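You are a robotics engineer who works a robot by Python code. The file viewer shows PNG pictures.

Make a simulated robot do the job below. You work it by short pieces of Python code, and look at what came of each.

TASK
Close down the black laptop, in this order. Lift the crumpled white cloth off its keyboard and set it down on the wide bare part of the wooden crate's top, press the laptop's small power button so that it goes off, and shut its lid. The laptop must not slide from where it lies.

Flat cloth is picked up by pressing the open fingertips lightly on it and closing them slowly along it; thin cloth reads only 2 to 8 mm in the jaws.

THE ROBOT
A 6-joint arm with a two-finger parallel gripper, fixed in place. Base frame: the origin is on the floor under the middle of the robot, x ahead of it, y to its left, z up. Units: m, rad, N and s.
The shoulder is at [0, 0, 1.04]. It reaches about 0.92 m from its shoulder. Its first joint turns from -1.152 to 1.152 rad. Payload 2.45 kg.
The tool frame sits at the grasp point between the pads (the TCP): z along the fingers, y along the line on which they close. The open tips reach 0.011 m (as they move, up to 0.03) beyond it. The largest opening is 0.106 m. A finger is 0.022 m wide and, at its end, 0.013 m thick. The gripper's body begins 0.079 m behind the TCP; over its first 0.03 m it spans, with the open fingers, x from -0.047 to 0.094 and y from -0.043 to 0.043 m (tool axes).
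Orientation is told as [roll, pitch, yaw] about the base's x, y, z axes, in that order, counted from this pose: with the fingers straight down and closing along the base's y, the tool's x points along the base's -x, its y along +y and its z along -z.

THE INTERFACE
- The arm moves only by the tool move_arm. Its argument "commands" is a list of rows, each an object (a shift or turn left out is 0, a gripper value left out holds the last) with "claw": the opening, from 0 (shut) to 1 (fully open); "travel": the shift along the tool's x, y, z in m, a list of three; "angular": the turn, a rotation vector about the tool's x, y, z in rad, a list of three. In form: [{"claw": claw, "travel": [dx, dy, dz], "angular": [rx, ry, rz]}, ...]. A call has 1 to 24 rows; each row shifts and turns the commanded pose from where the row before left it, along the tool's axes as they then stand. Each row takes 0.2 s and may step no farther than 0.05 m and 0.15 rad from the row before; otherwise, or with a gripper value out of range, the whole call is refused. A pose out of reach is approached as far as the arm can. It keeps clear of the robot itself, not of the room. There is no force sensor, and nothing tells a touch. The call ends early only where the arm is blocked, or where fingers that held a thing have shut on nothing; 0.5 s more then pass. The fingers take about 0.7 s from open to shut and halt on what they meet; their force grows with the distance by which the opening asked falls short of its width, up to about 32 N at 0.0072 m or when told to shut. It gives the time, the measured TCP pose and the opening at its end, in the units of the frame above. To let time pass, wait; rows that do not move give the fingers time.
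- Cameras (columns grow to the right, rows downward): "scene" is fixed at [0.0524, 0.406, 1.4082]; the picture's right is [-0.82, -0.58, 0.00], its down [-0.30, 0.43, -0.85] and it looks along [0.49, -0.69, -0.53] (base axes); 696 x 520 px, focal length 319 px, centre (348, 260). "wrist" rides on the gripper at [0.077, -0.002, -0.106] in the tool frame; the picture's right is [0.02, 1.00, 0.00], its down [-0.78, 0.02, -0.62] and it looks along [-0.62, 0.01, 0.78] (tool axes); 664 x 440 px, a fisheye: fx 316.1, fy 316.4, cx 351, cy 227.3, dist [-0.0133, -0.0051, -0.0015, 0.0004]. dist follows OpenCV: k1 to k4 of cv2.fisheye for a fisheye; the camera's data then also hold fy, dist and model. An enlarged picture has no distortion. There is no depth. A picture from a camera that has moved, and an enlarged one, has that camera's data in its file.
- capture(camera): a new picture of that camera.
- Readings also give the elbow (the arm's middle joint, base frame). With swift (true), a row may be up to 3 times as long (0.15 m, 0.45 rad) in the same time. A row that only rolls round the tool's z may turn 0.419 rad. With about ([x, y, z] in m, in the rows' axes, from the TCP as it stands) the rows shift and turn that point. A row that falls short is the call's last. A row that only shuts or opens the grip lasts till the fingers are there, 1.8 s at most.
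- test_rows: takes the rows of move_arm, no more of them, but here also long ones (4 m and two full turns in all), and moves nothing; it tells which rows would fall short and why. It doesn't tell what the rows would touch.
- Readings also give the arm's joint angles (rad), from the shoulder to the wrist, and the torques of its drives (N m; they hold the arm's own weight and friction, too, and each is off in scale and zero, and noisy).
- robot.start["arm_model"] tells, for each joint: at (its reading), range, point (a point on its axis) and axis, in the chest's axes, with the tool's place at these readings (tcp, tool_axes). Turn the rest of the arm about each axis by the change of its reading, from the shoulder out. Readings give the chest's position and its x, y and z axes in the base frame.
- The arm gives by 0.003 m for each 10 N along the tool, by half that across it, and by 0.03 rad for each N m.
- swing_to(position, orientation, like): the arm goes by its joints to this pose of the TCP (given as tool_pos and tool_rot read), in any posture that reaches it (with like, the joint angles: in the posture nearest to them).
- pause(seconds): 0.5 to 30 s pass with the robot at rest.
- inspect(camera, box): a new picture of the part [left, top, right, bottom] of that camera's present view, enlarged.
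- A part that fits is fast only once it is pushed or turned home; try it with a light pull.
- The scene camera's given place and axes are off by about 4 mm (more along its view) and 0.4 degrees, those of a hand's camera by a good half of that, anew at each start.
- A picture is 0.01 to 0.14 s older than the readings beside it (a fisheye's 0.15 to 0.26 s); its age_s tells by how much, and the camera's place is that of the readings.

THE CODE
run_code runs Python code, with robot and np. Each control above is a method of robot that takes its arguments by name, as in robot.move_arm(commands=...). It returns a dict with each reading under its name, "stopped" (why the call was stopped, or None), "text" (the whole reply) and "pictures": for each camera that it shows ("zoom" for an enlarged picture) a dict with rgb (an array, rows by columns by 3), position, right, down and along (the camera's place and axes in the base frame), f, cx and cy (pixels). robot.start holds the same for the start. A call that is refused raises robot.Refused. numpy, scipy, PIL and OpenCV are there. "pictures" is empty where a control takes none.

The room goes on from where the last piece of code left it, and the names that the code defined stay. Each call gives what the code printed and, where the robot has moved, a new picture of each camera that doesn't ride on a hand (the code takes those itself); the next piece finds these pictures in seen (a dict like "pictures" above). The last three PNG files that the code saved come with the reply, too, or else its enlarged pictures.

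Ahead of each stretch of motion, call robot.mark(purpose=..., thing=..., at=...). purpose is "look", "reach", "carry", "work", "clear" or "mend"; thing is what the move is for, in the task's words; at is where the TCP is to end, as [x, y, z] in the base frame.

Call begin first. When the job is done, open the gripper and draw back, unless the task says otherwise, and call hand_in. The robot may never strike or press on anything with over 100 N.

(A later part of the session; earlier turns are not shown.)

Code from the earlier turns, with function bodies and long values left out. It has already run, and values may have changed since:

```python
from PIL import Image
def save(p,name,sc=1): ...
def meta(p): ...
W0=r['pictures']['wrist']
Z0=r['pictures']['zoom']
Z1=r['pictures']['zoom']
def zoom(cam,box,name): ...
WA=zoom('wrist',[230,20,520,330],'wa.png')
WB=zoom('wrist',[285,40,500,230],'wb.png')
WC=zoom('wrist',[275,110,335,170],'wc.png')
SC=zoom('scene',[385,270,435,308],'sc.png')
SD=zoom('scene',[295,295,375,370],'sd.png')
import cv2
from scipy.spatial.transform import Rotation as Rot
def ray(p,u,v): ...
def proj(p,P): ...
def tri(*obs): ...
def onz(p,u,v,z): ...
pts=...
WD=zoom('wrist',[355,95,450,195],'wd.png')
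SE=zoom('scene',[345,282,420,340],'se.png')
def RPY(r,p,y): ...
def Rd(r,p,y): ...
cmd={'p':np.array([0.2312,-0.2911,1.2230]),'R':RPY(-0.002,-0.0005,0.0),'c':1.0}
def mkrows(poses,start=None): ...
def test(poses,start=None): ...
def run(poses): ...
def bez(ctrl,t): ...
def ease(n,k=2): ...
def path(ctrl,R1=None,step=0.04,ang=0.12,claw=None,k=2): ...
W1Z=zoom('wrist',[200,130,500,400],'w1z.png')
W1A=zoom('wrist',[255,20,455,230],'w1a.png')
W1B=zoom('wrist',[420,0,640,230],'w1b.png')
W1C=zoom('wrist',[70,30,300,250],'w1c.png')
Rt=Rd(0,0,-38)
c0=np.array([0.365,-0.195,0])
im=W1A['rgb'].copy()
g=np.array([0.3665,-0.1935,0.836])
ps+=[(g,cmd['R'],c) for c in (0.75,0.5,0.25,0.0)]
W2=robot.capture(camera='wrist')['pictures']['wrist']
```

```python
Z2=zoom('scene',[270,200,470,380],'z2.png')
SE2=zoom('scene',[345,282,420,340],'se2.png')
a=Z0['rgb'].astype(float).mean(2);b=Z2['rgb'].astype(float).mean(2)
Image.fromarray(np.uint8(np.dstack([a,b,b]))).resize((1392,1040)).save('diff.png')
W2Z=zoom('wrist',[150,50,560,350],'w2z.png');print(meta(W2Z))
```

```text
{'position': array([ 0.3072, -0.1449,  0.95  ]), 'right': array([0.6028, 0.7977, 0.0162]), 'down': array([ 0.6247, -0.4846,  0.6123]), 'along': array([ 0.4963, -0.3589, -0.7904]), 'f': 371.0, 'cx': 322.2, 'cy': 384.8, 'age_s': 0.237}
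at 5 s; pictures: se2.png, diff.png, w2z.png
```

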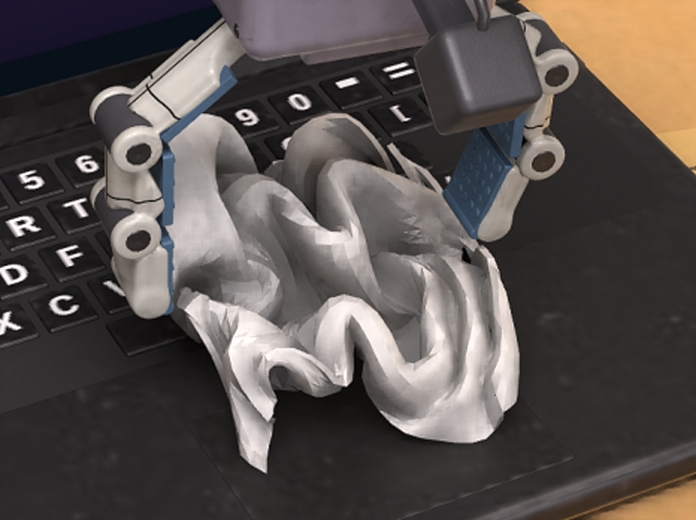

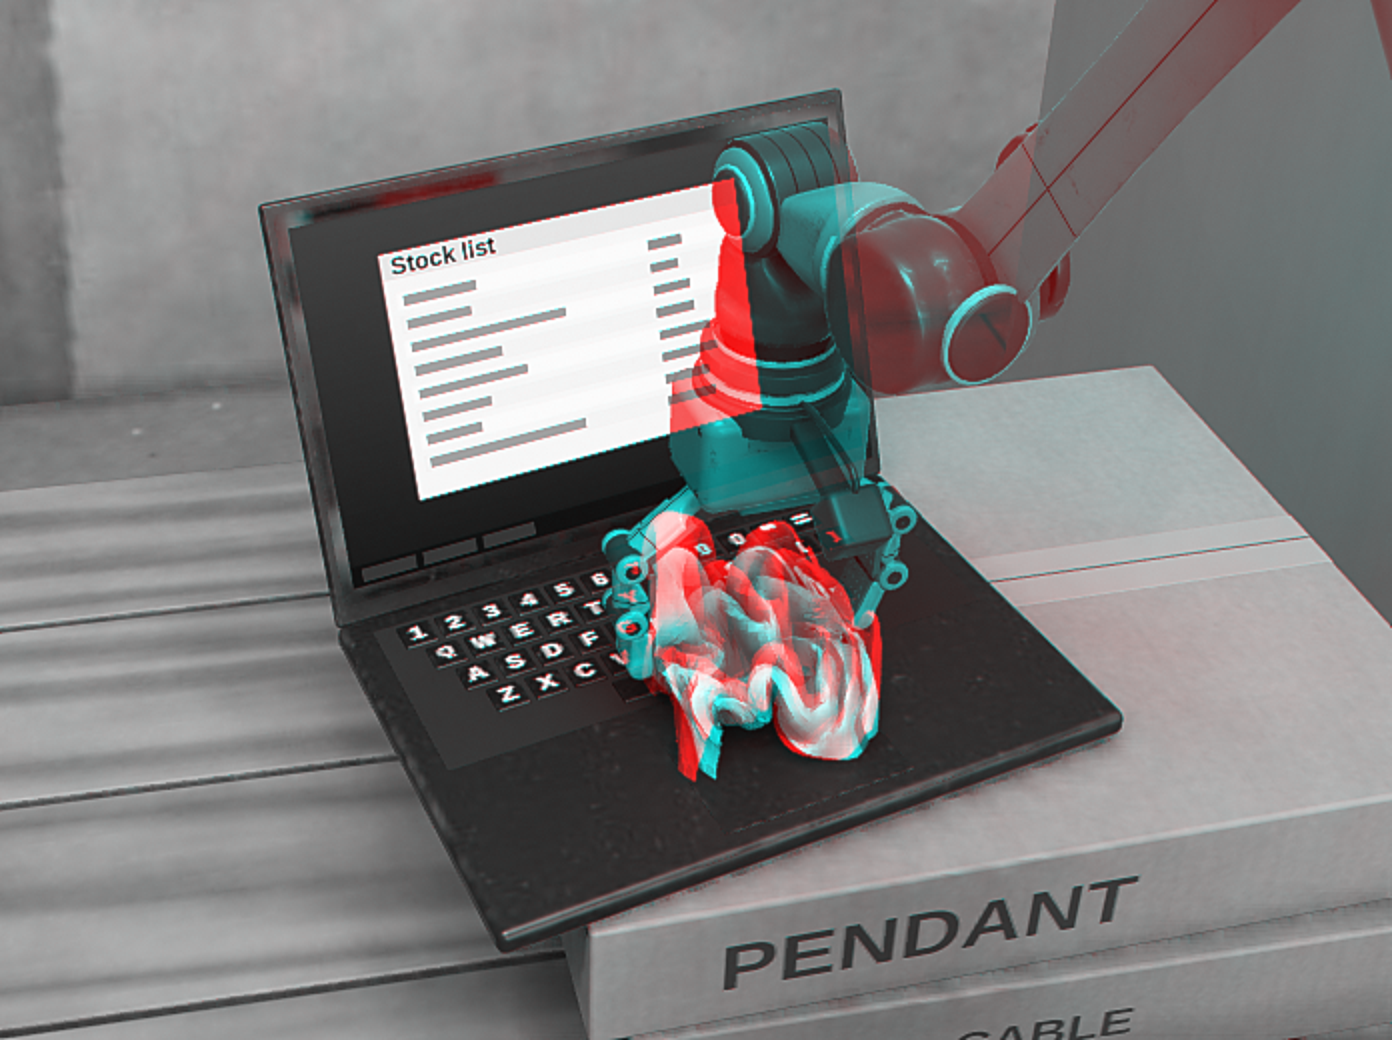

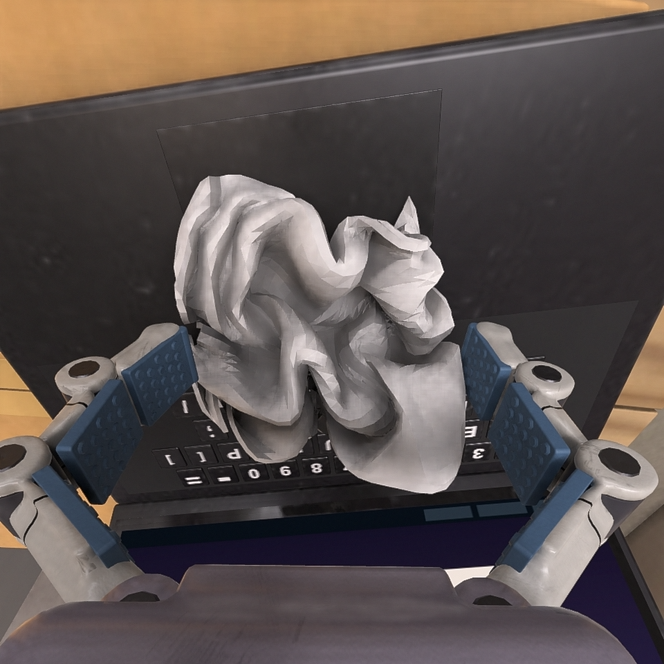

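```python
robot.mark(purpose='carry',thing='crumpled white cloth',at=[0.3665,-0.1935,0.872])
r=run(path([[0.3665,-0.1935,0.872]],step=0.011,k=1))
W3=robot.capture(camera='wrist')['pictures']['wrist'];save(W3,'w3.png',1.5)
SE3=zoom('scene',[335,265,430,340],'se3.png')
```

```text
time_s: 6.6
tool_pos: [0.3673, -0.1927, 0.8721]
tool_rot: [-0.001, 0.0, -0.663]
grip_width: 0.0762
joint angles: [0.485, 0.442, 0.0, 2.463, -0.002, 1.573, 0.178]
joint torques: [-0.68, -12.48, -0.71, -4.35, -0.2, 0.1, 0.1]
elbow: [0.1164, -0.0638, 1.322]
joints allow a turn about the tool's z of: [2.793, -3.142]
chest position: [-0.0005, 0.001, 1.0399]
chest axes: [[1.0, 0.0, 0.0], [0.0, 1.0, 0.0], [0.0, 0.0, 1.0]]
stopped None cmd [ 0.3665 -0.1935  0.872 ] err [0.0008 0.0008 0.0001] rot err [-0.0008  0.0006  0.0002]
at 7 s; pictures: scene, w3.png, se3.png
```

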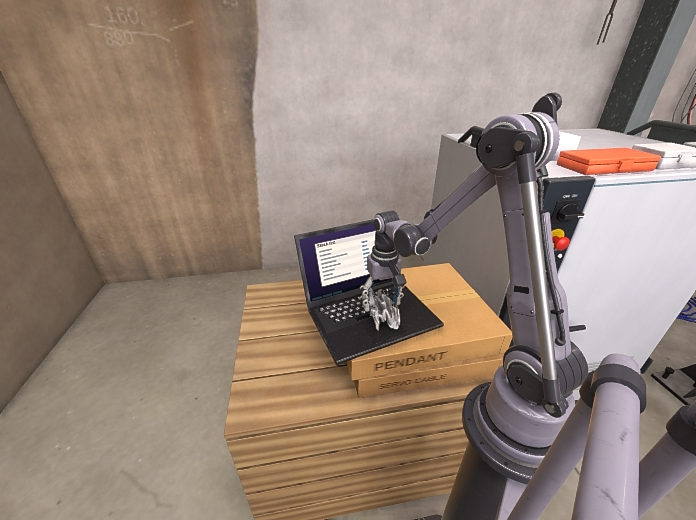

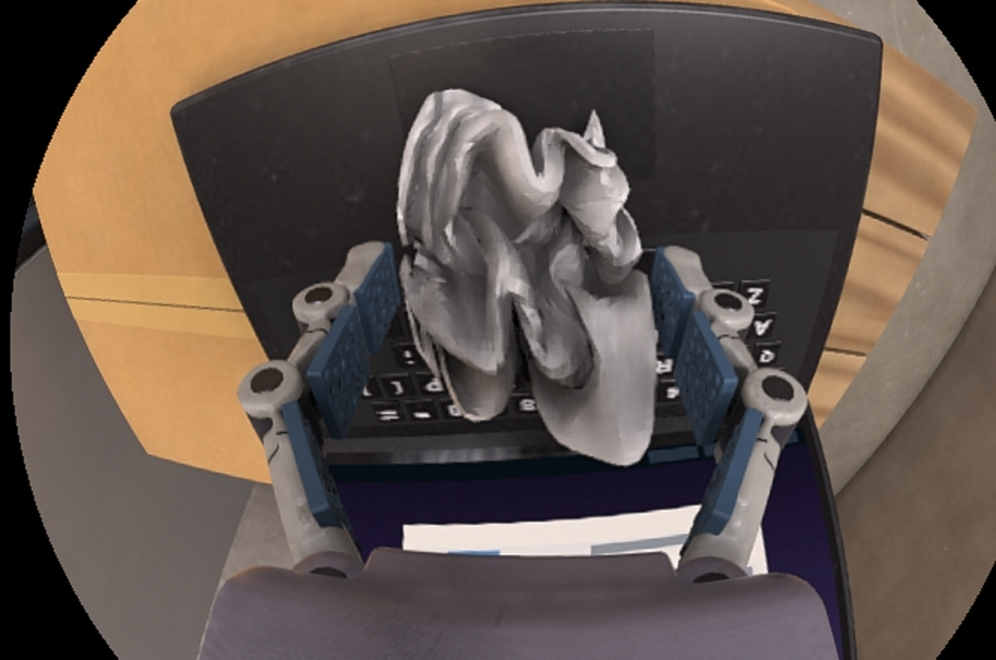

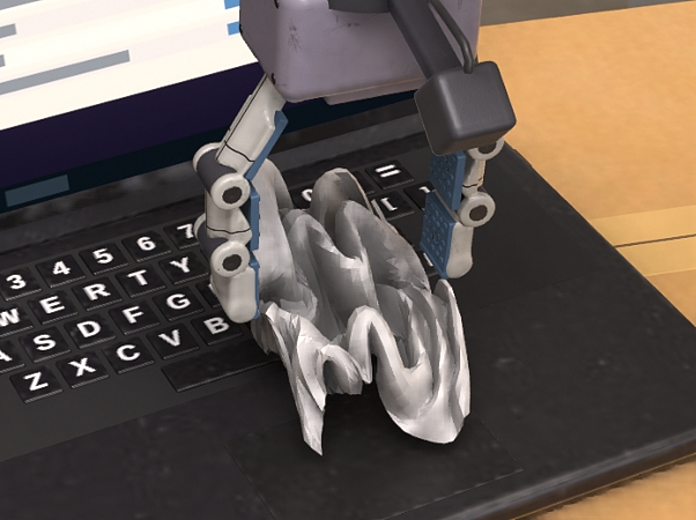

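```python
print('tip',*tri((W3,594/1.5,110/1.5),(SE3,321,455)))
print('tip before',*tri((W2,628/1.5,122/1.5),(SE2,265,472)))
print('tip start',*tri((W1A,501,158),(SE,232,476)))
print('ridge',*tri((W3,490/1.5,368/1.5),(SE3,350,203)), 'start',*tri((W1A,255,488),(SE,368,118)))
print('t2',*tri((W3,402/1.5,245/1.5),(SE3,446,280)), 'start',*tri((W1A,132,333),(SE,505,214)))
SK=zoom('scene',[205,320,335,450],'sk.png')
W3B=zoom('wrist',[560,50,660,180],'w3b.png')
print('crate',*tri((W1B,432,397),(Z1,57,469)))
print('gap',*tri((W1B,316,546),(Z1,73,363)))
```

```text
tip [ 0.3443 -0.1456  0.8057] [0.0001, 0.0001]
tip before [ 0.353  -0.1342  0.7952] [0.0005, 0.0005]
tip start [ 0.3588 -0.1263  0.7963] [0.0012, 0.0012]
ridge [ 0.374  -0.2113  0.8717] [0.0001, 0.0001] start [ 0.3709 -0.2189  0.8649] [0.0009, 0.0009]
t2 [ 0.3326 -0.2151  0.8503] [0.0007, 0.0007] start [ 0.3252 -0.2234  0.8464] [0.0003, 0.0003]
crate [0.5595 0.221  0.627 ] [0.0015, 0.0015]
gap [0.6721 0.1104 0.6247] [0.0007, 0.0007]
at 7 s; pictures: sk.png, w3b.png
```

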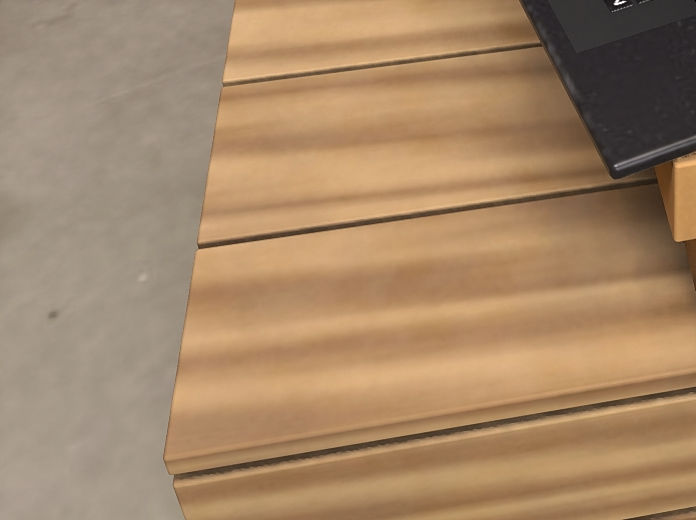

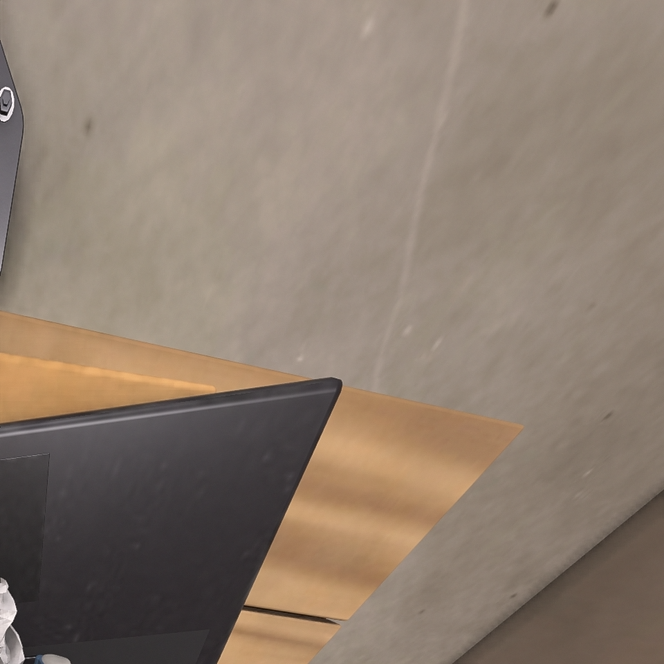

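```python
robot.mark(purpose='carry',thing='crumpled white cloth',at=[0.60,0.005,0.70])
r=run(path([[0.3665,-0.1935,0.915],[0.395,-0.16,0.925]],step=0.025,k=1))
W4=robot.capture(camera='wrist')['pictures']['wrist'];save(W4,'w4.png',1.5)
SE4=zoom('scene',[290,220,450,370],'se4.png')
```

```text
time_s: 8.1
tool_pos: [0.3944, -0.1606, 0.9275]
tool_rot: [0.002, 0.002, -0.663]
grip_width: 0.056
joint angles: [0.386, 0.335, 0.0, 2.255, 0.002, 1.571, 0.278]
joint torques: [-1.01, -11.75, -0.7, -5.26, -0.29, 0.17, 0.17]
elbow: [0.0956, -0.0406, 1.3337]
joints allow a turn about the tool's z of: [2.618, -3.142]
chest position: [-0.0005, 0.001, 1.0399]
chest axes: [[1.0, 0.0, 0.0], [0.0, 1.0, 0.0], [0.0, 0.0, 1.0]]
stopped None cmd [ 0.395 -0.16   0.925] err [-0.0006 -0.0006  0.0025] rot err [0.0028 0.0003 0.0002]
at 8 s; pictures: scene, w4.png, se4.png
```

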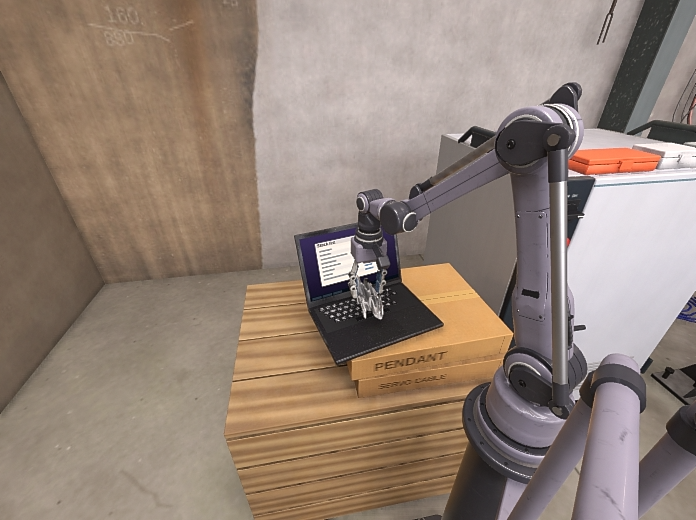

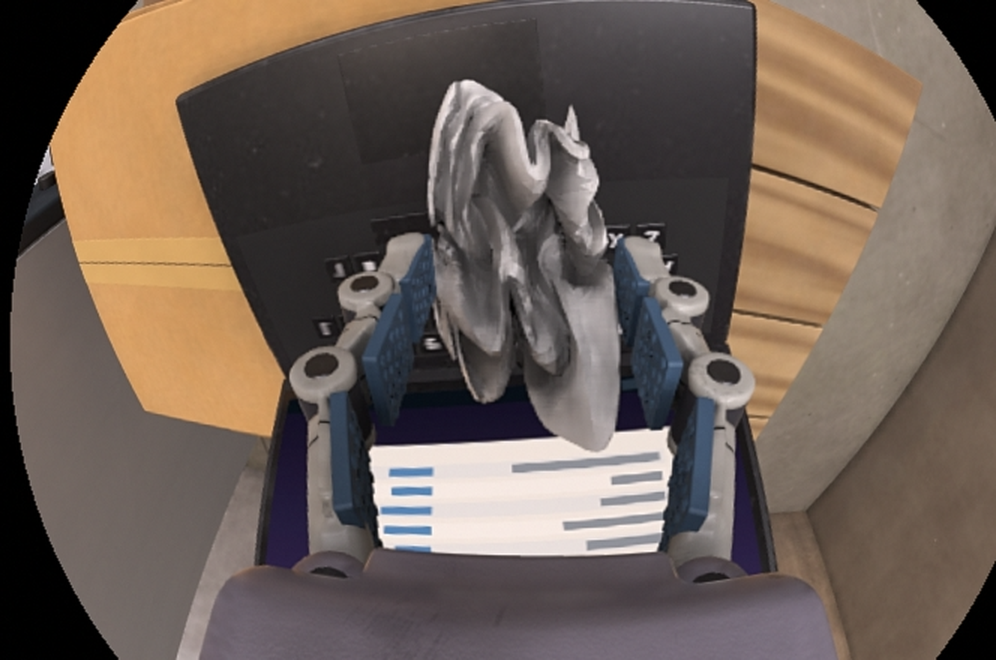

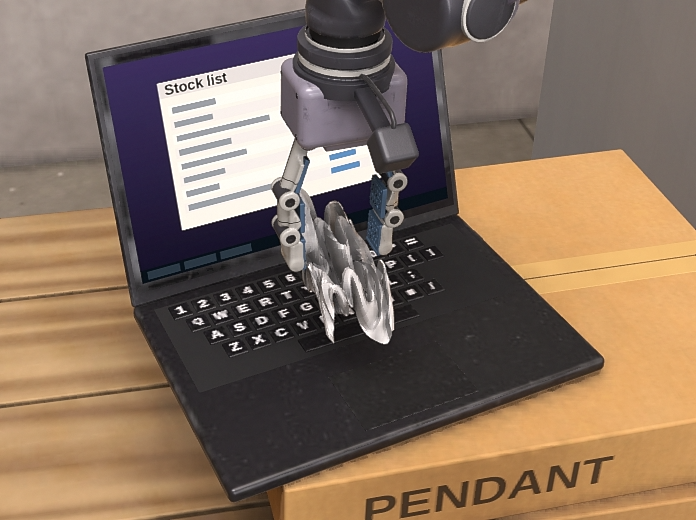

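```python
W4B=zoom('wrist',[470,0,630,230],'w4b.png');print(meta(W4B))
W4C=zoom('wrist',[40,50,260,300],'w4c.png');print(meta(W4C))
W4D=zoom('wrist',[190,0,400,240],'w4d.png');print(meta(W4D))
print('tip',*tri((W4,571/1.5,104/1.5),(SE4,332,342)))
```

```text
{'position': array([ 0.3328, -0.1127,  1.0322]), 'right': array([0.5996, 0.8003, 0.0017]), 'down': array([ 0.6269, -0.4709,  0.6206]), 'along': array([ 0.4975, -0.3711, -0.7841]), 'f': 307.9, 'cx': 3.6, 'cy': 660.1, 'age_s': 0.234}
{'position': array([ 0.3328, -0.1127,  1.0322]), 'right': array([0.5996, 0.8003, 0.0017]), 'down': array([ 0.6269, -0.4709,  0.6206]), 'along': array([ 0.4975, -0.3711, -0.7841]), 'f': 263.0, 'cx': 563.8, 'cy': 563.8, 'age_s': 0.234}
{'position': array([ 0.3328, -0.1127,  1.0322]), 'right': array([0.5996, 0.8003, 0.0017]), 'down': array([ 0.6269, -0.4709,  0.6206]), 'along': array([ 0.4975, -0.3711, -0.7841]), 'f': 627.3, 'cx': 496.9, 'cy': 636.1, 'age_s': 0.234}
tip [ 0.3676 -0.1168  0.8564] [0.0013, 0.0013]
at 8 s; pictures: w4b.png, w4c.png, w4d.png
```

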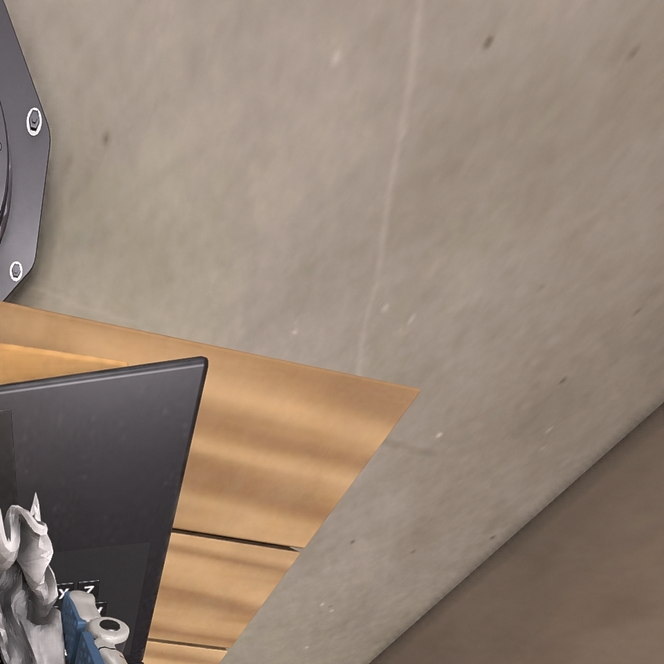

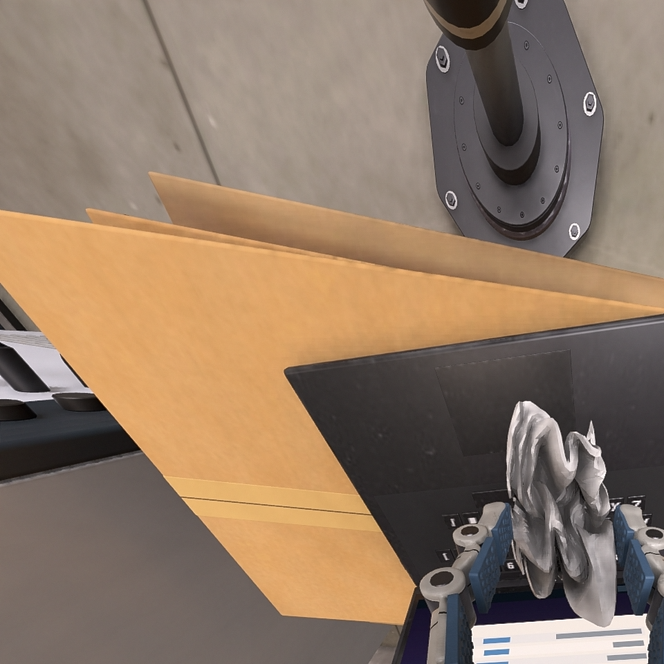

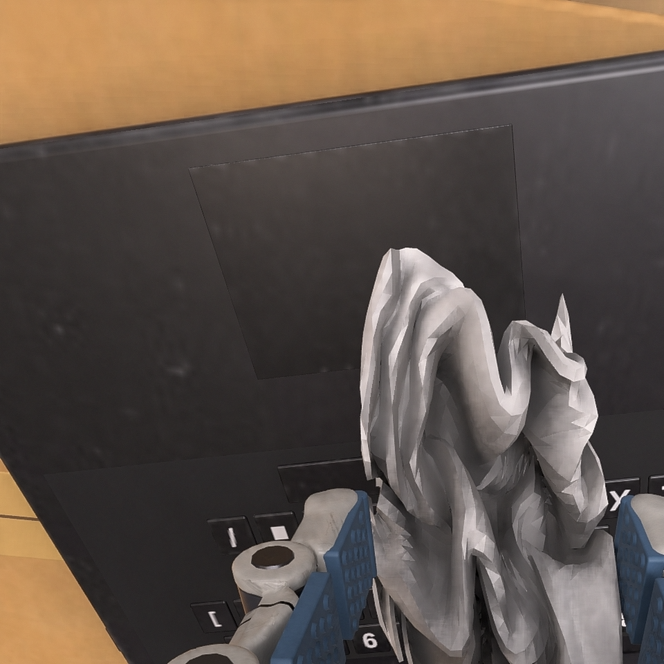

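```python
from scipy.optimize import least_squares
OBS={
'crate':[(WA,598,394),(W1B,432,397),(W3B,523,426),(W4B,420,390),(SK,164,461)],
'gap':[(W1B,317,545),(W3B,345,622),(W4B,302,550),(SK,198,246)],
'gap2':[(W1B,241,640),(W4B,227,650),(SK,223,84)],
'tape':[(WA,22,89),(W1C,205,436),(W4C,179,497),(Z0,655,269)],
'boxfar':[(W1C,333,629),(W4C,282,615),(Z0,577,183),(W0,271/1.5,176/1.5)],
'padL':[(WD,625,183),(W1A,509,10),(W2Z,442,90),(W4D,512,125),(SD,627,341),(W3B,49,454)],
'padR':[(WB,345,253),(W1A,133,56),(W2Z,157,130),(W4D,189,169),(SE,573,456)],
'k=':[(WC,521,502),(W1A,125,635),(W2Z,194,481),(SC,49,268)],
'k]':[(WC,538,410),(W1A,92,593),(W2Z,169,459),(SC,128,312),(W4D,214,620)],
'k6':[(WD,176,615),(W1A,426,609),(SD,475,36)],
'kZ':[(WD,481,591),(W1A,648,444),(SD,365,174)],
'k1':[(WB,372,581),(SD,256,101)],
'k9':[(WD,23,533),(W1A,274,620),(W2Z,286,471),(W4D,370,640),(SE2,248,117)],
'win_br':[(WA,213,404),(Z0,381,204),(W1Z,211,334)],
'win_bl':[(WA,361,478),(Z0,210,250),(W1Z,582,308)],
'win_tl':[(WA,353,579),(Z0,189,127)],
'win_tr':[(WA,182,507),(Z0,367,89)],
'bolt1':[(WA,443,56),(W1B,37,274),(W4B,16,271),(W4C,574,231)],
'bolt2':[(WA,364,22),(W4C,451,200)],
}
def isscene(p): return abs(p['position'][1]-0.406)<1e-3
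def key(p): return tuple(np.round(p['position'],4))
CAL={'s':np.zeros(6),'w':np.zeros(6),'pose':{}}
def cor(p,cal=None):
    cal=cal or CAL
    e=cal['s'] if isscene(p) else cal['w']+cal['pose'].get(key(p),0)
    M=np.array([p['right'],p['down'],p['along']]).T
    q=dict(p);q['position']=np.array(p['position'])+M@e[:3]
    M2=M@Rot.from_rotvec(e[3:]).as_matrix();q['right'],q['down'],q['along']=M2.T
    return q
def BA(extra=None,verbose=True):
    names=list(OBS);ks=sorted({key(p) for o in OBS.values() for p,_,_ in o if not isscene(p)})
    X0=np.array([tri(*OBS[n])[0] for n in names])
    def unpack(x):
        cal={'s':x[:6],'w':x[6:12],'pose':{k:x[12+6*i:18+6*i] for i,k in enumerate(ks)}}
        return cal,dict(zip(names,x[12+6*len(ks):].reshape(-1,3)))
    def res(x):
        cal,X=unpack(x);r=[cal['s']/np.array([.003,.003,.006,.005,.005,.005]),cal['w']/np.array([.0018,.0018,.003,.003,.003,.003])]
        r+=[v/np.array([.0004]*3+[.001]*3) for v in cal['pose'].values()]
        cache={}
        for n in names:
            for p,u,v in OBS[n]:
                if id(p) not in cache: cache[id(p)]=cor(p,cal)
                r.append((proj(cache[id(p)],X[n])-[u,v])/(0.9+p['f']/4000))
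        kz=[X[n][2] for n in names if n[0]=='k']
        r.append((np.array(kz)-np.mean(kz))/0.0004)
        r.append(np.array([X['crate'][2]-X['gap'][2],X['gap2'][2]-X['gap'][2],X['tape'][2]-X['boxfar'][2],X['padL'][2]-X['padR'][2],X['win_bl'][2]-X['win_br'][2],X['win_tl'][2]-X['win_tr'][2]])/0.0007)
        if extra: r.append(extra(cal,X))
        return np.concatenate(r)
    sol=least_squares(res,np.r_[np.zeros(12+6*len(ks)),X0.ravel()],x_scale=0.001,loss='soft_l1')
    cal,X=unpack(sol.x);CAL.update(cal)
    sd=np.sqrt(np.diag(np.linalg.inv(sol.jac.T@sol.jac)));_,SDs=unpack(sd)
    if verbose:
        print('s',cal['s'],'w',cal['w'],'sd w',sd[6:12],'cost',sol.cost)
        for n in names: print(n,X[n],SDs[n],[np.round(np.linalg.norm(proj(cor(p),X[n])-[u,v]),1).item() for p,u,v in OBS[n]])
    return X
X=BA()
```

```text
s [ 0.0008 -0.0001 -0.0079  0.001   0.001   0.0078] w [-0.0022  0.0001  0.0019 -0.0025 -0.0017 -0.0002] sd w [0.0018 0.0015 0.0027 0.0025 0.0022 0.0025] cost 76.8752050754501
crate [0.5627 0.2249 0.6241] [0.0026 0.0027 0.0032] [0.7, 2.1, 0.6, 0.9, 0.8]
gap [0.6751 0.1128 0.6245] [0.0029 0.0025 0.0033] [0.3, 1.0, 0.7, 1.6]
gap2 [ 0.7905 -0.0034  0.6242] [0.0035 0.0024 0.0034] [1.4, 0.8, 0.9]
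tape [ 0.1847 -0.5065  0.7716] [0.0018 0.0021 0.003 ] [1.0, 0.6, 0.9, 0.7]
boxfar [ 0.3225 -0.6329  0.7716] [0.002  0.0027 0.0031] [0.6, 0.7, 1.2, 1.3]
padL [ 0.3323 -0.1111  0.7898] [0.0016 0.0018 0.0026] [1.2, 0.7, 1.4, 1.1, 0.4, 0.5]
padR [ 0.2814 -0.1962  0.7899] [0.0016 0.0018 0.0026] [1.1, 0.4, 0.6, 0.3, 0.3]
k= [ 0.4184 -0.3356  0.7906] [0.0016 0.0016 0.0027] [0.3, 1.1, 1.1, 1.7]
k] [ 0.3951 -0.3312  0.7907] [0.0016 0.0016 0.0027] [0.8, 0.5, 0.6, 1.1, 1.6]
k6 [ 0.4808 -0.2285  0.7902] [0.0017 0.0018 0.0027] [4.3, 1.1, 1.1]
kZ [ 0.4674 -0.1282  0.7904] [0.0016 0.0018 0.0027] [1.3, 1.3, 0.6]
k1 [ 0.5333 -0.138   0.7905] [0.0018 0.0019 0.0027] [0.6, 0.4]
k9 [ 0.449  -0.2815  0.7903] [0.0016 0.0017 0.0027] [1.7, 0.9, 1.2, 0.1, 1.2]
win_br [ 0.4545 -0.3487  0.8435] [0.0018 0.0019 0.0029] [0.8, 0.4, 0.2]
win_bl [ 0.5573 -0.1744  0.8434] [0.002  0.0019 0.0029] [0.7, 0.4, 0.3]
win_tl [ 0.5934 -0.1955  0.9677] [0.002  0.0021 0.0029] [0.3, 0.2]
win_tr [ 0.491  -0.3691  0.9678] [0.0022 0.0019 0.0029] [0.8, 0.9]
bolt1 [0.1575 0.0461 0.0192] [0.0034 0.0042 0.0145] [1.2, 0.2, 0.5, 0.3]
bolt2 [ 0.1243 -0.1396  0.4839] [0.0024 0.0025 0.0056] [31.3, 1.1]
at 8 s; pictures: none, as the robot has not moved
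```

```python
OBS.pop('bolt2');X=BA(verbose=False);print(X['crate'],X['padL'],X['tape'])
Lh=X['k1']-X['k='];Lh[2]=0;Lh/=np.linalg.norm(Lh);Bh=np.array([Lh[1],-Lh[0],0]);print(Lh,Bh)
zc=X['crate'][2]
tgt=np.array([0.595,0.022,zc+0.076])
ps=path([[0.49,0.0,0.94],[0.595,0.022,0.94],[0.595,0.022,0.84],tgt],Rd(0,0,-38),step=0.04,k=3)
for q in ps: print(round(q[0]@Lh,3),round(q[0]@Bh,3),round(q[0][2],3))
assert all(q[0][2]>0.885 or q[0]@Lh>0.26 for q in ps)
robot.mark(purpose='carry',thing='crumpled white cloth',at=tgt.tolist())
r=run(ps)
W5=robot.capture(camera='wrist')['pictures']['wrist'];save(W5,'w5.png',1.5)
SE5=zoom('scene',[220,310,380,440],'se5.png')
```

```text
[0.5627 0.2249 0.6236] [ 0.3324 -0.1112  0.7895] [ 0.1848 -0.5067  0.7716]
[0.5023 0.8647 0.    ] [ 0.8647 -0.5023  0.    ]
0.069 0.422 0.926
0.088 0.423 0.927
0.116 0.425 0.929
0.153 0.431 0.931
0.19 0.439 0.931
0.225 0.451 0.927
0.258 0.465 0.917
0.286 0.48 0.897
0.303 0.491 0.866
0.312 0.498 0.83
0.316 0.502 0.793
0.318 0.503 0.756
0.318 0.503 0.728
0.318 0.503 0.709
0.318 0.503 0.7
time_s: 11.6
tool_pos: [0.596, 0.0253, 0.7104]
tool_rot: [-0.019, 0.002, -0.66]
grip_width: 0.0547
joint angles: [-0.047, 1.25, 0.0, 2.354, -0.012, 1.585, 0.707]
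joint torques: [2.44, -11.41, -0.74, 0.77, -1.76, 0.46, 0.13]
elbow: [0.2981, 0.0159, 1.1402]
joints allow a turn about the tool's z of: [2.269, -3.665]
chest position: [-0.0008, 0.0011, 1.0399]
chest axes: [[1.0, 0.0, 0.0004], [0.0, 1.0, -0.0001], [-0.0004, 0.0001, 1.0]]
stopped None cmd [0.595  0.022  0.6996] err [0.001  0.0033 0.0108] rot err [-0.0138  0.0133  0.0032]
at 12 s; pictures: scene, w5.png, se5.png
```

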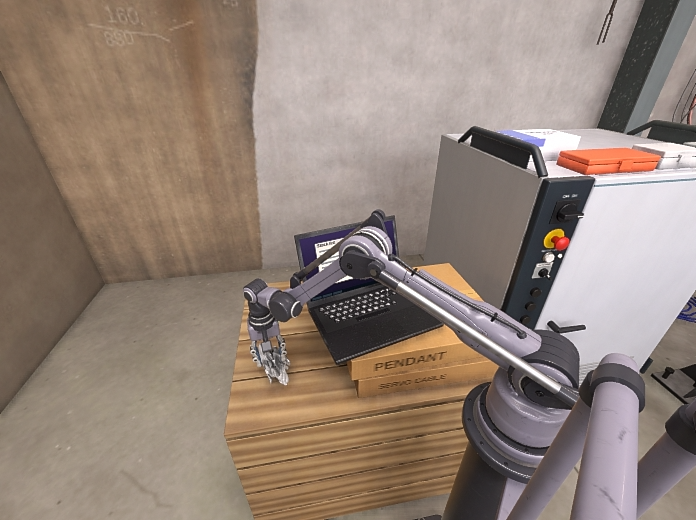

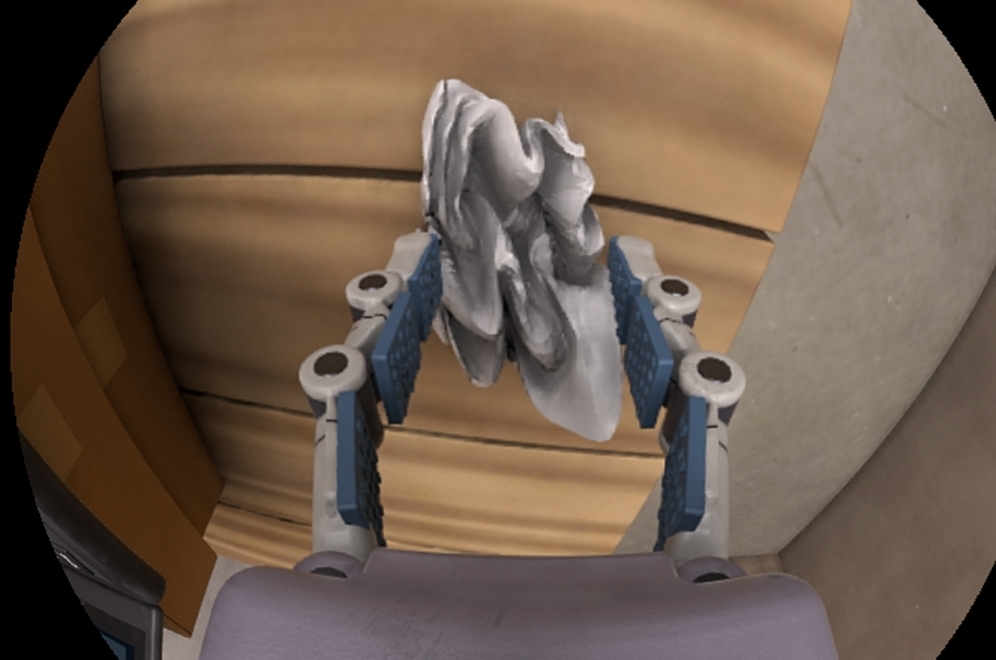

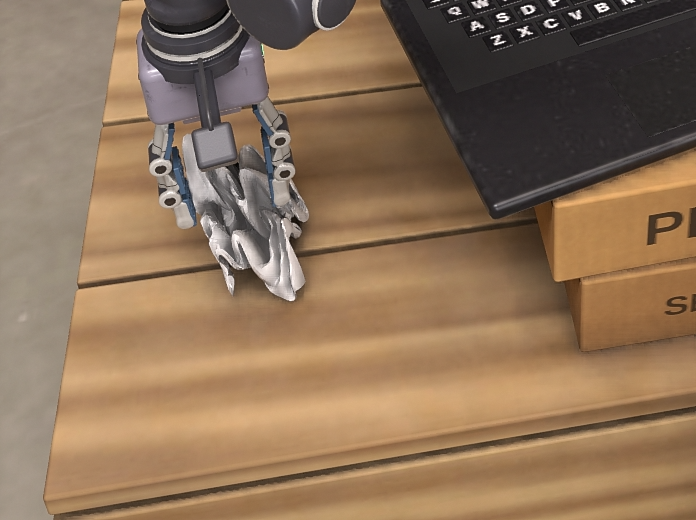

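```python
robot.mark(purpose='clear',thing='crumpled white cloth',at=[0.595,0.022,0.80])
R=cmd['R'];p=cmd['p'].copy()
ps=[(p+[0,0,0.006],R,0.55),(p+[0,0,0.009],R,0.7),(p+[0,0,0.009],R,0.85),(p+[0,0,0.009],R,1.0)]
ps+=[(p+[0,0,dz],R,1.0) for dz in (0.014,0.026,0.045,0.07,0.09,0.10)]
r=run(ps)
W6=robot.capture(camera='wrist')['pictures']['wrist'];save(W6,'w6.png',1.5)
SE6=zoom('scene',[220,290,380,440],'se6.png')
```

```text
time_s: 14.3
tool_pos: [0.5931, 0.022, 0.8003]
tool_rot: [-0.002, 0.004, -0.66]
grip_width: 0.1057
joint angles: [-0.037, 1.026, 0.0, 2.227, 0.002, 1.576, 0.696]
joint torques: [-0.99, -19.68, -0.69, -5.35, -0.13, 0.03, 0.15]
elbow: [0.2673, 0.0105, 1.2022]
joints allow a turn about the tool's z of: [2.269, -3.665]
chest position: [-0.0005, 0.001, 1.0399]
chest axes: [[1.0, 0.0, 0.0], [0.0, 1.0, 0.0], [0.0, 0.0, 1.0]]
stopped None cmd [0.595  0.022  0.7996] err [-0.0019  0.      0.0007] rot err [0.0009 0.0044 0.0032]
at 14 s; pictures: scene, w6.png, se6.png
```

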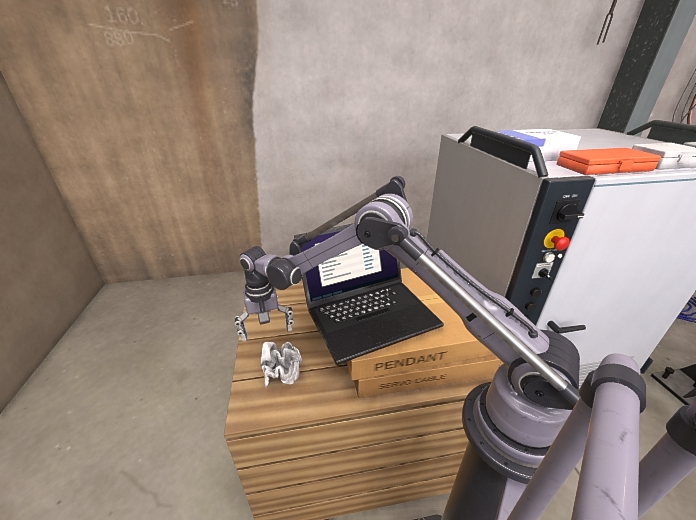

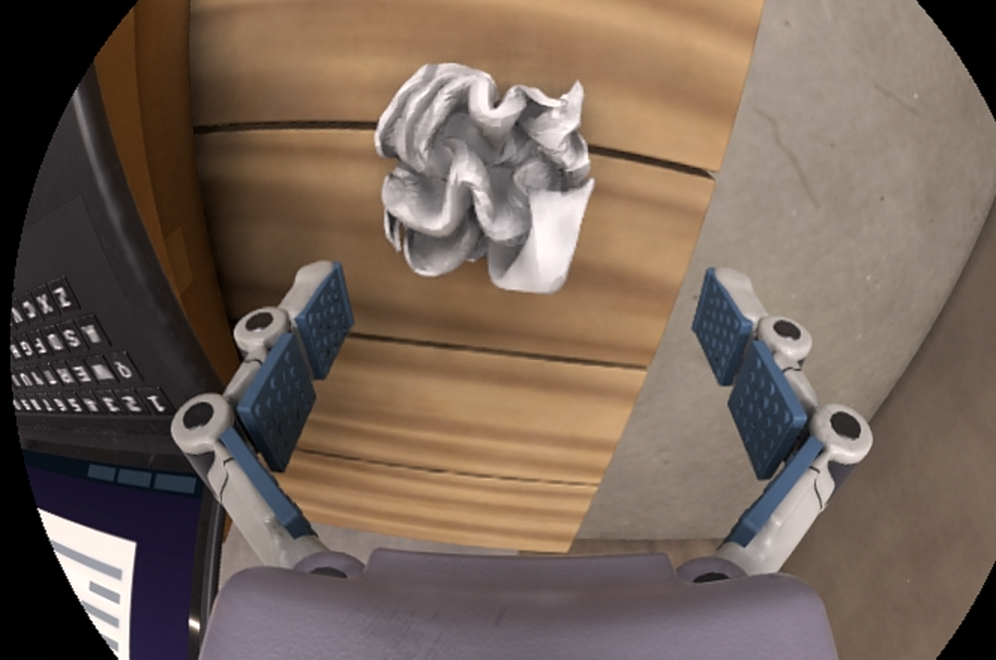

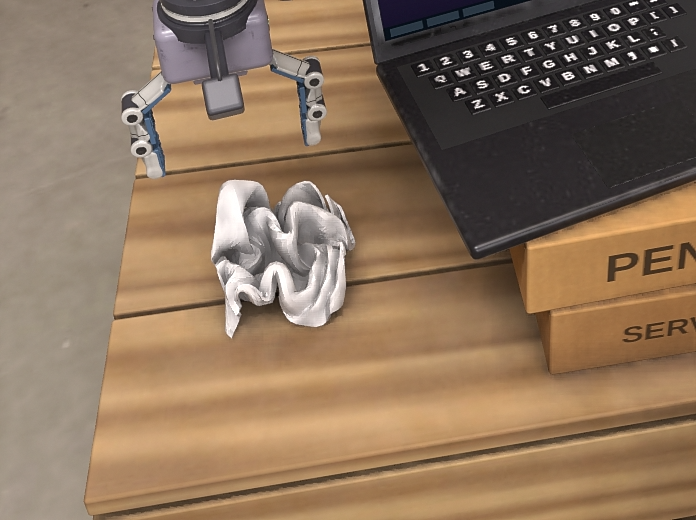

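```python
def view(p,P,f=900,n=900,up=None):
    a=np.array(P)-p['position'];a/=np.linalg.norm(a)
    d=np.array(p['down']) if up is None else -np.array(up,float)
    rt=np.cross(d,a);rt/=np.linalg.norm(rt);d=np.cross(a,rt)
    u,v=np.meshgrid(np.arange(n)-n/2,np.arange(n)-n/2)
    D=u[...,None]/f*rt+v[...,None]/f*d+a
    c=np.stack([D@p['right'],D@p['down'],D@p['along']],-1)
    if p.get('model')=='fisheye':
        rr=np.hypot(c[...,0],c[...,1]);th=np.arctan2(rr,c[...,2]);k=p['dist'];td=th*(1+k[0]*th**2+k[1]*th**4+k[2]*th**6+k[3]*th**8)
        mx,my=p['cx']+p['f']*td*c[...,0]/rr,p['cy']+p['fy']*td*c[...,1]/rr
    else: mx,my=p['cx']+p['f']*c[...,0]/c[...,2],p['cy']+p['f']*c[...,1]/c[...,2]
    return dict(rgb=cv2.remap(p['rgb'],np.float32(mx-.5),np.float32(my-.5),cv2.INTER_CUBIC),position=p['position'],right=rt,down=d,along=a,f=f,cx=n/2,cy=n/2)
def bright(p,name,g=0.6): Image.fromarray(np.uint8(255*(p['rgb']/255.)**g)).save(name)
V=view(W6,[0.53,-0.09,0.83],f=420,up=[0,0,1]);bright(V,'v.png')
W6Z=zoom('wrist',[60,230,160,330],'w6z.png');print(meta(W6Z))
SA=zoom('scene',[230,160,430,340],'sa.png')
def lb(P): return np.array([P@Lh,P@Bh,P[2]])
def LB(l,b,z): return l*Lh+b*Bh+np.array([0,0,z])
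def tric(*o): return tri(*[(cor(p),u,v) for p,u,v in o])
for k,o in pts.items():
    Y,e=tric(*o);print(k,lb(Y),e)
```

```text
{'position': array([0.5325, 0.0676, 0.9052]), 'right': array([ 0.597 ,  0.8023, -0.001 ]), 'down': array([ 0.631 , -0.4687,  0.6181]), 'along': array([ 0.4954, -0.3697, -0.786 ]), 'f': 876.3, 'cx': 1273.4, 'cy': 103.0, 'age_s': 0.247}
front_right [-0.1407  0.3304  0.7884] [0.0008, 0.0008]
front_left [0.1832 0.3346 0.7851] [0.002, 0.002]
back_right [-0.1452  0.55    0.7877] [0.0001, 0.0001]
back_left [0.1819 0.5546 0.7849] [0.0013, 0.0013]
lid_right [-0.1447  0.6221  1.0016] [0.0003, 0.0003]
lid_left [0.1826 0.6258 0.9999] [0.0008, 0.0008]
key] [-0.0878  0.5081  0.7909] [0.0, 0.0]
key= [-0.08    0.5305  0.7907] [0.0001, 0.0001]
key1 [0.1486 0.5305 0.7905] [0.0003, 0.0003]
keyZ [0.1237 0.4683 0.7897] [0.0007, 0.0007]
btn_front [-0.1477  0.5106  0.7852] [0.0007, 0.0007]
btn_back [-0.1481  0.5262  0.7848] [0.0003, 0.0003]
win_tl [0.1292 0.6117 0.9672] [0.0001, 0.0001]
win_tr [-0.0725  0.6095  0.9683] [0.0008, 0.0008]
win_br [-0.0732  0.5682  0.8439] [0.0006, 0.0006]
win_bl [0.129  0.5697 0.8423] [0.0002, 0.0002]
box_far [-0.3842  0.5975  0.7706] [0.0017, 0.0017]
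tape [-0.3464  0.4151  0.7703] [0.0006, 0.0006]
crate_nearleft [0.4755 0.3731 0.6246] [0.0006, 0.0006]
at 14 s; pictures: v.png, w6z.png, sa.png
```

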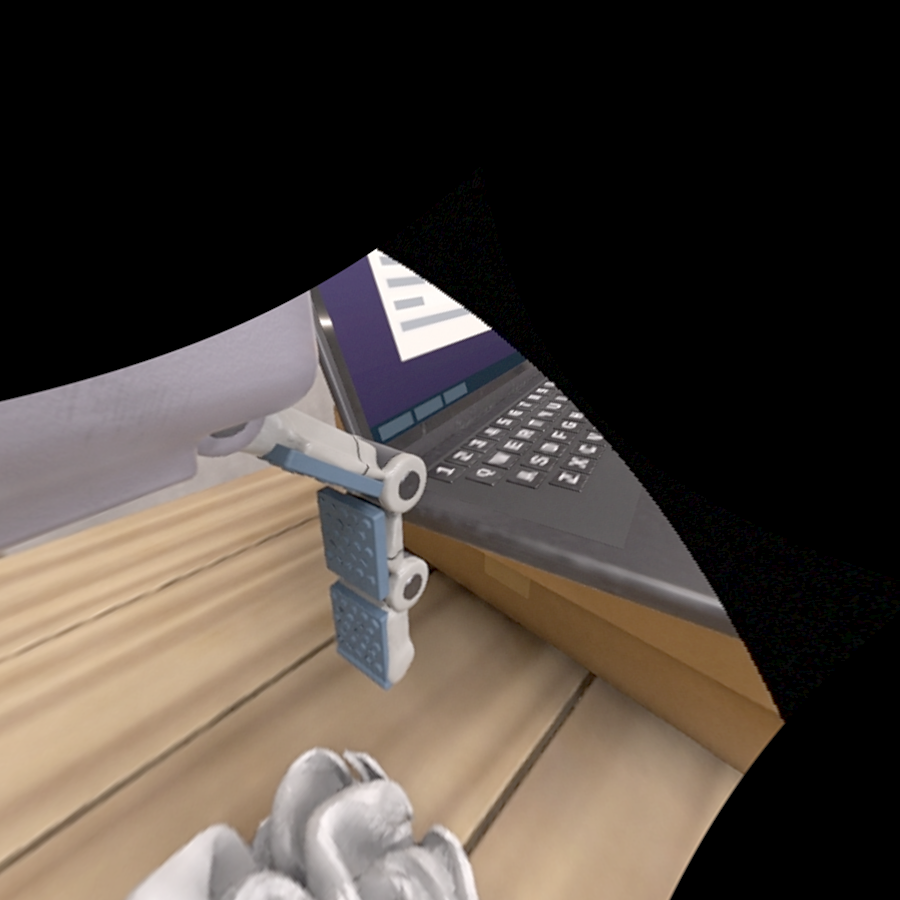

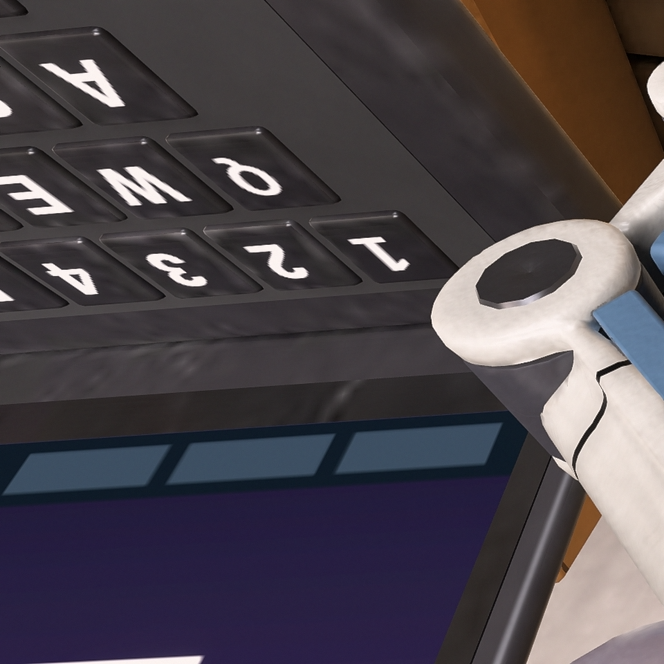

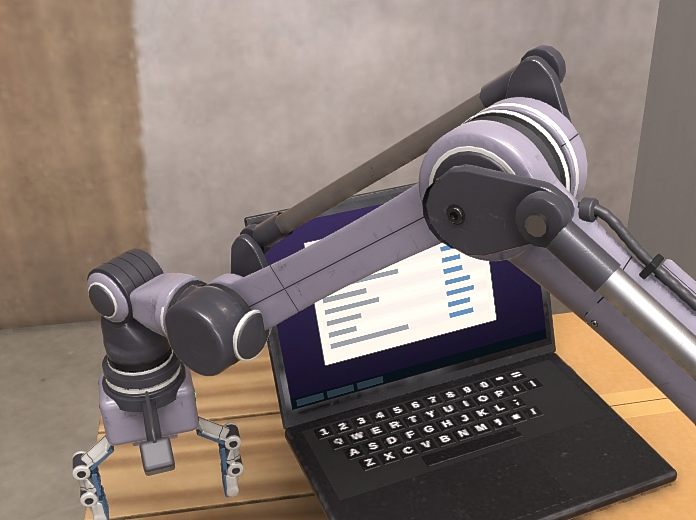

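```python
YAW=-30.4
Rb=Rd(12,0,YAW)
hov=LB(-0.196,0.518,0.845)
ps=path([LB(0.318,0.50,0.92),LB(0.2,0.46,0.92),LB(-0.15,0.47,0.90),LB(-0.196,0.518,0.90),hov],Rb,step=0.045,k=2,claw=lambda x:max(0,1-x/0.45))
for q in ps: print(lb(q[0]),round(q[2],2))
t=test(ps)
assert 'would fall short' not in t['text']
robot.mark(purpose='reach',thing="laptop's power button",at=hov.tolist())
r=run(ps);r7=r
W7=robot.capture(camera='wrist')['pictures']['wrist'];save(W7,'w7.png',1.5)
u,v=proj(cor(W7),LB(-0.148,0.518,0.782));print(u,v)
W7Z=zoom('wrist',[int(u-55),int(v-55),int(u+55),int(v+55)],'w7z.png');print(meta(W7Z))
S7=zoom('scene',[370,220,470,310],'s7.png')
```

```text
[0.3172 0.5028 0.8137] 0.95
[0.3098 0.5001 0.8408] 0.84
[0.2816 0.4939 0.8713] 0.68
[0.243  0.4885 0.8878] 0.52
[0.2016 0.4846 0.8967] 0.37
[0.1595 0.4822 0.9016] 0.21
[0.1171 0.481  0.904 ] 0.05
[0.0745 0.4808 0.9048] 0
[0.0321 0.4818 0.9044] 0
[-0.0104  0.4839  0.9028] 0
[-0.0527  0.4873  0.9002] 0
[-0.0947  0.4922  0.8962] 0
[-0.1362  0.499   0.8899] 0
[-0.1756  0.5088  0.8779] 0
[-0.1941  0.5166  0.8589] 0
[-0.196  0.518  0.845] 0
every row is in reach
time_s: 18.0
tool_pos: [0.3489, -0.4309, 0.845]
tool_rot: [0.209, 0.003, -0.533]
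grip_width: 0.0001
joint angles: [0.967, 0.887, 0.0, 2.208, 0.188, 1.66, -0.428]
joint torques: [-1.04, -18.87, -0.7, -5.39, 0.14, 0.08, 0.17]
elbow: [0.1383, -0.1978, 1.2354]
joints allow a turn about the tool's z of: [3.316, -2.443]
chest position: [-0.0005, 0.001, 1.0399]
chest axes: [[1.0, 0.0, 0.0], [0.0, 1.0, 0.0], [0.0, 0.0, 1.0]]
stopped None cmd [ 0.3495 -0.4297  0.845 ] err [-0.0006 -0.0012  0.    ] rot err [ 0.0011  0.0028 -0.0024]
414.4082924093835 144.28737730186117
{'position': array([ 0.2712, -0.4131,  0.947 ]), 'right': array([0.4751, 0.8553, 0.2068]), 'down': array([ 0.6203, -0.4922,  0.6107]), 'along': array([ 0.6241, -0.1618, -0.7644]), 'f': 1636.8, 'cx': -35.6, 'cy': 810.8, 'age_s': 0.247}
at 18 s; pictures: scene, w7.png, w7z.png, s7.png
```

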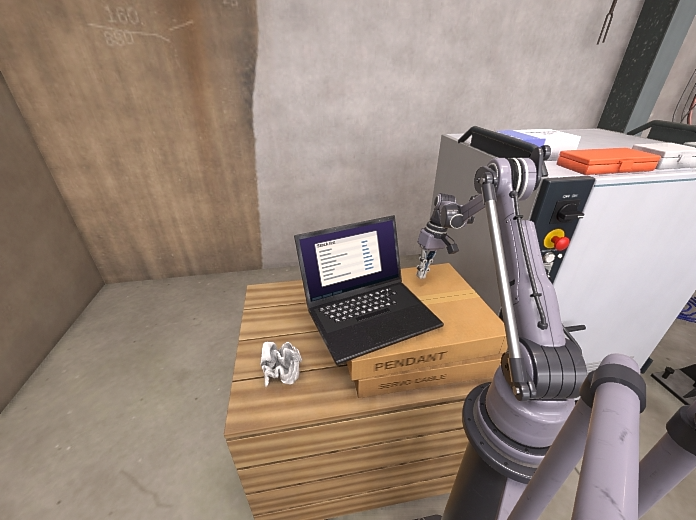

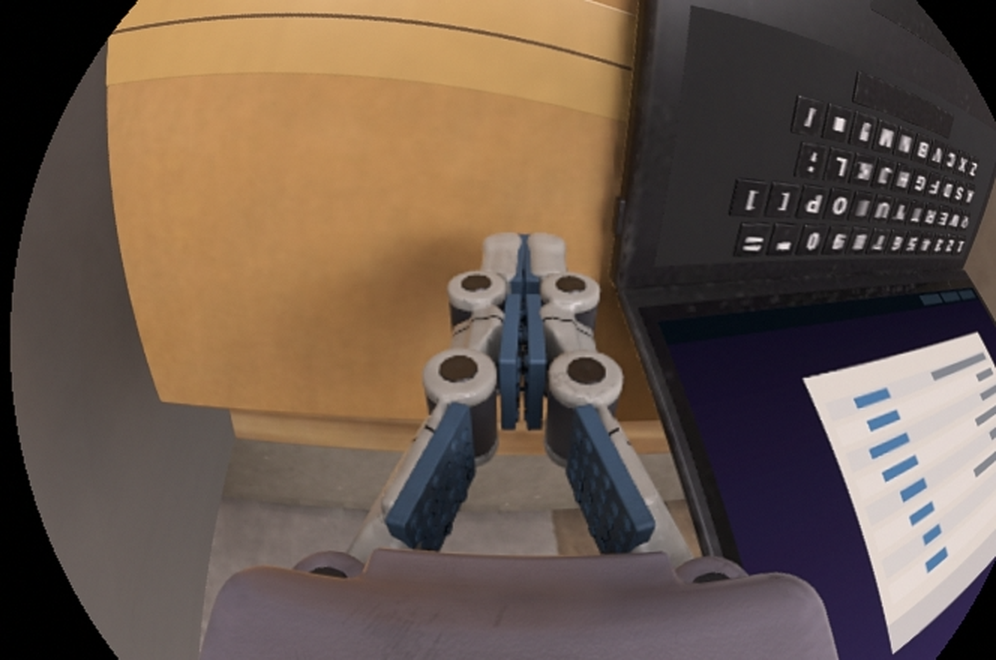

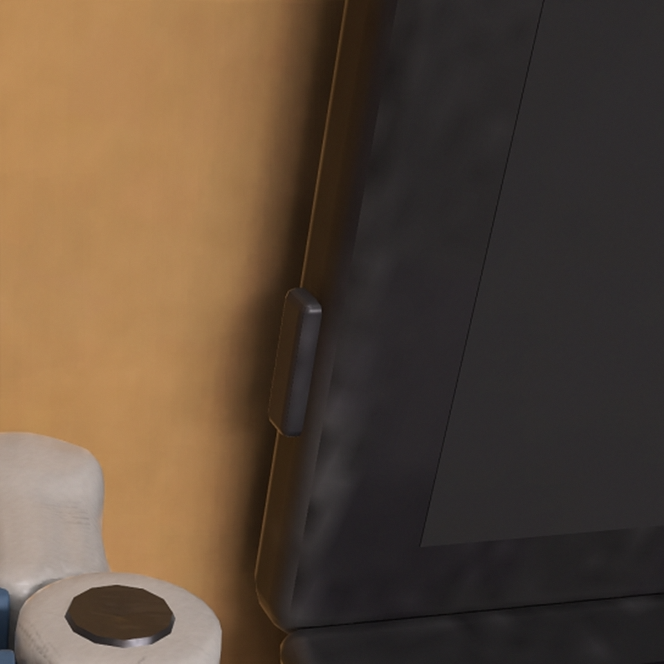

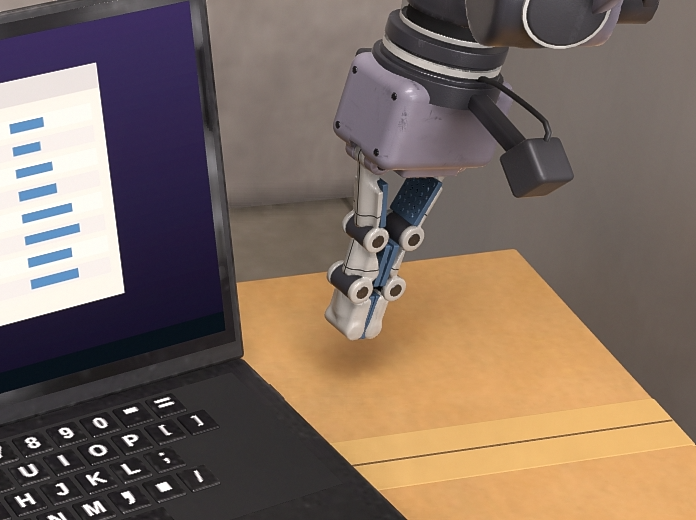

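```python
W7F=zoom('wrist',[290,135,410,275],'w7f.png');print(meta(W7F))
S7F=zoom('scene',[398,254,446,292],'s7f.png');print(meta(S7F))
W7K=zoom('wrist',[385,20,575,200],'w7k.png');bright(W7K,'w7k.png',0.75);print(meta(W7K))
```

```text
{'position': array([ 0.2712, -0.4131,  0.947 ]), 'right': array([0.4751, 0.8553, 0.2068]), 'down': array([ 0.6203, -0.4922,  0.6107]), 'along': array([ 0.6241, -0.1618, -0.7644]), 'f': 1447.2, 'cx': 336.7, 'cy': 440.8, 'age_s': 0.247}
{'position': array([0.0525, 0.406 , 1.4082]), 'right': array([-0.8158, -0.5784,  0.    ]), 'down': array([-0.3043,  0.4292, -0.8504]), 'along': array([ 0.4919, -0.6938, -0.5261]), 'f': 4363.5, 'cx': -664.6, 'cy': 82.1, 'age_s': 0.016}
{'position': array([ 0.2712, -0.4131,  0.947 ]), 'right': array([0.4751, 0.8553, 0.2068]), 'down': array([ 0.6203, -0.4922,  0.6107]), 'along': array([ 0.6241, -0.1618, -0.7644]), 'f': 667.7, 'cx': -72.4, 'cy': 701.1, 'age_s': 0.247}
at 18 s; pictures: w7f.png, s7f.png, w7k.png
```

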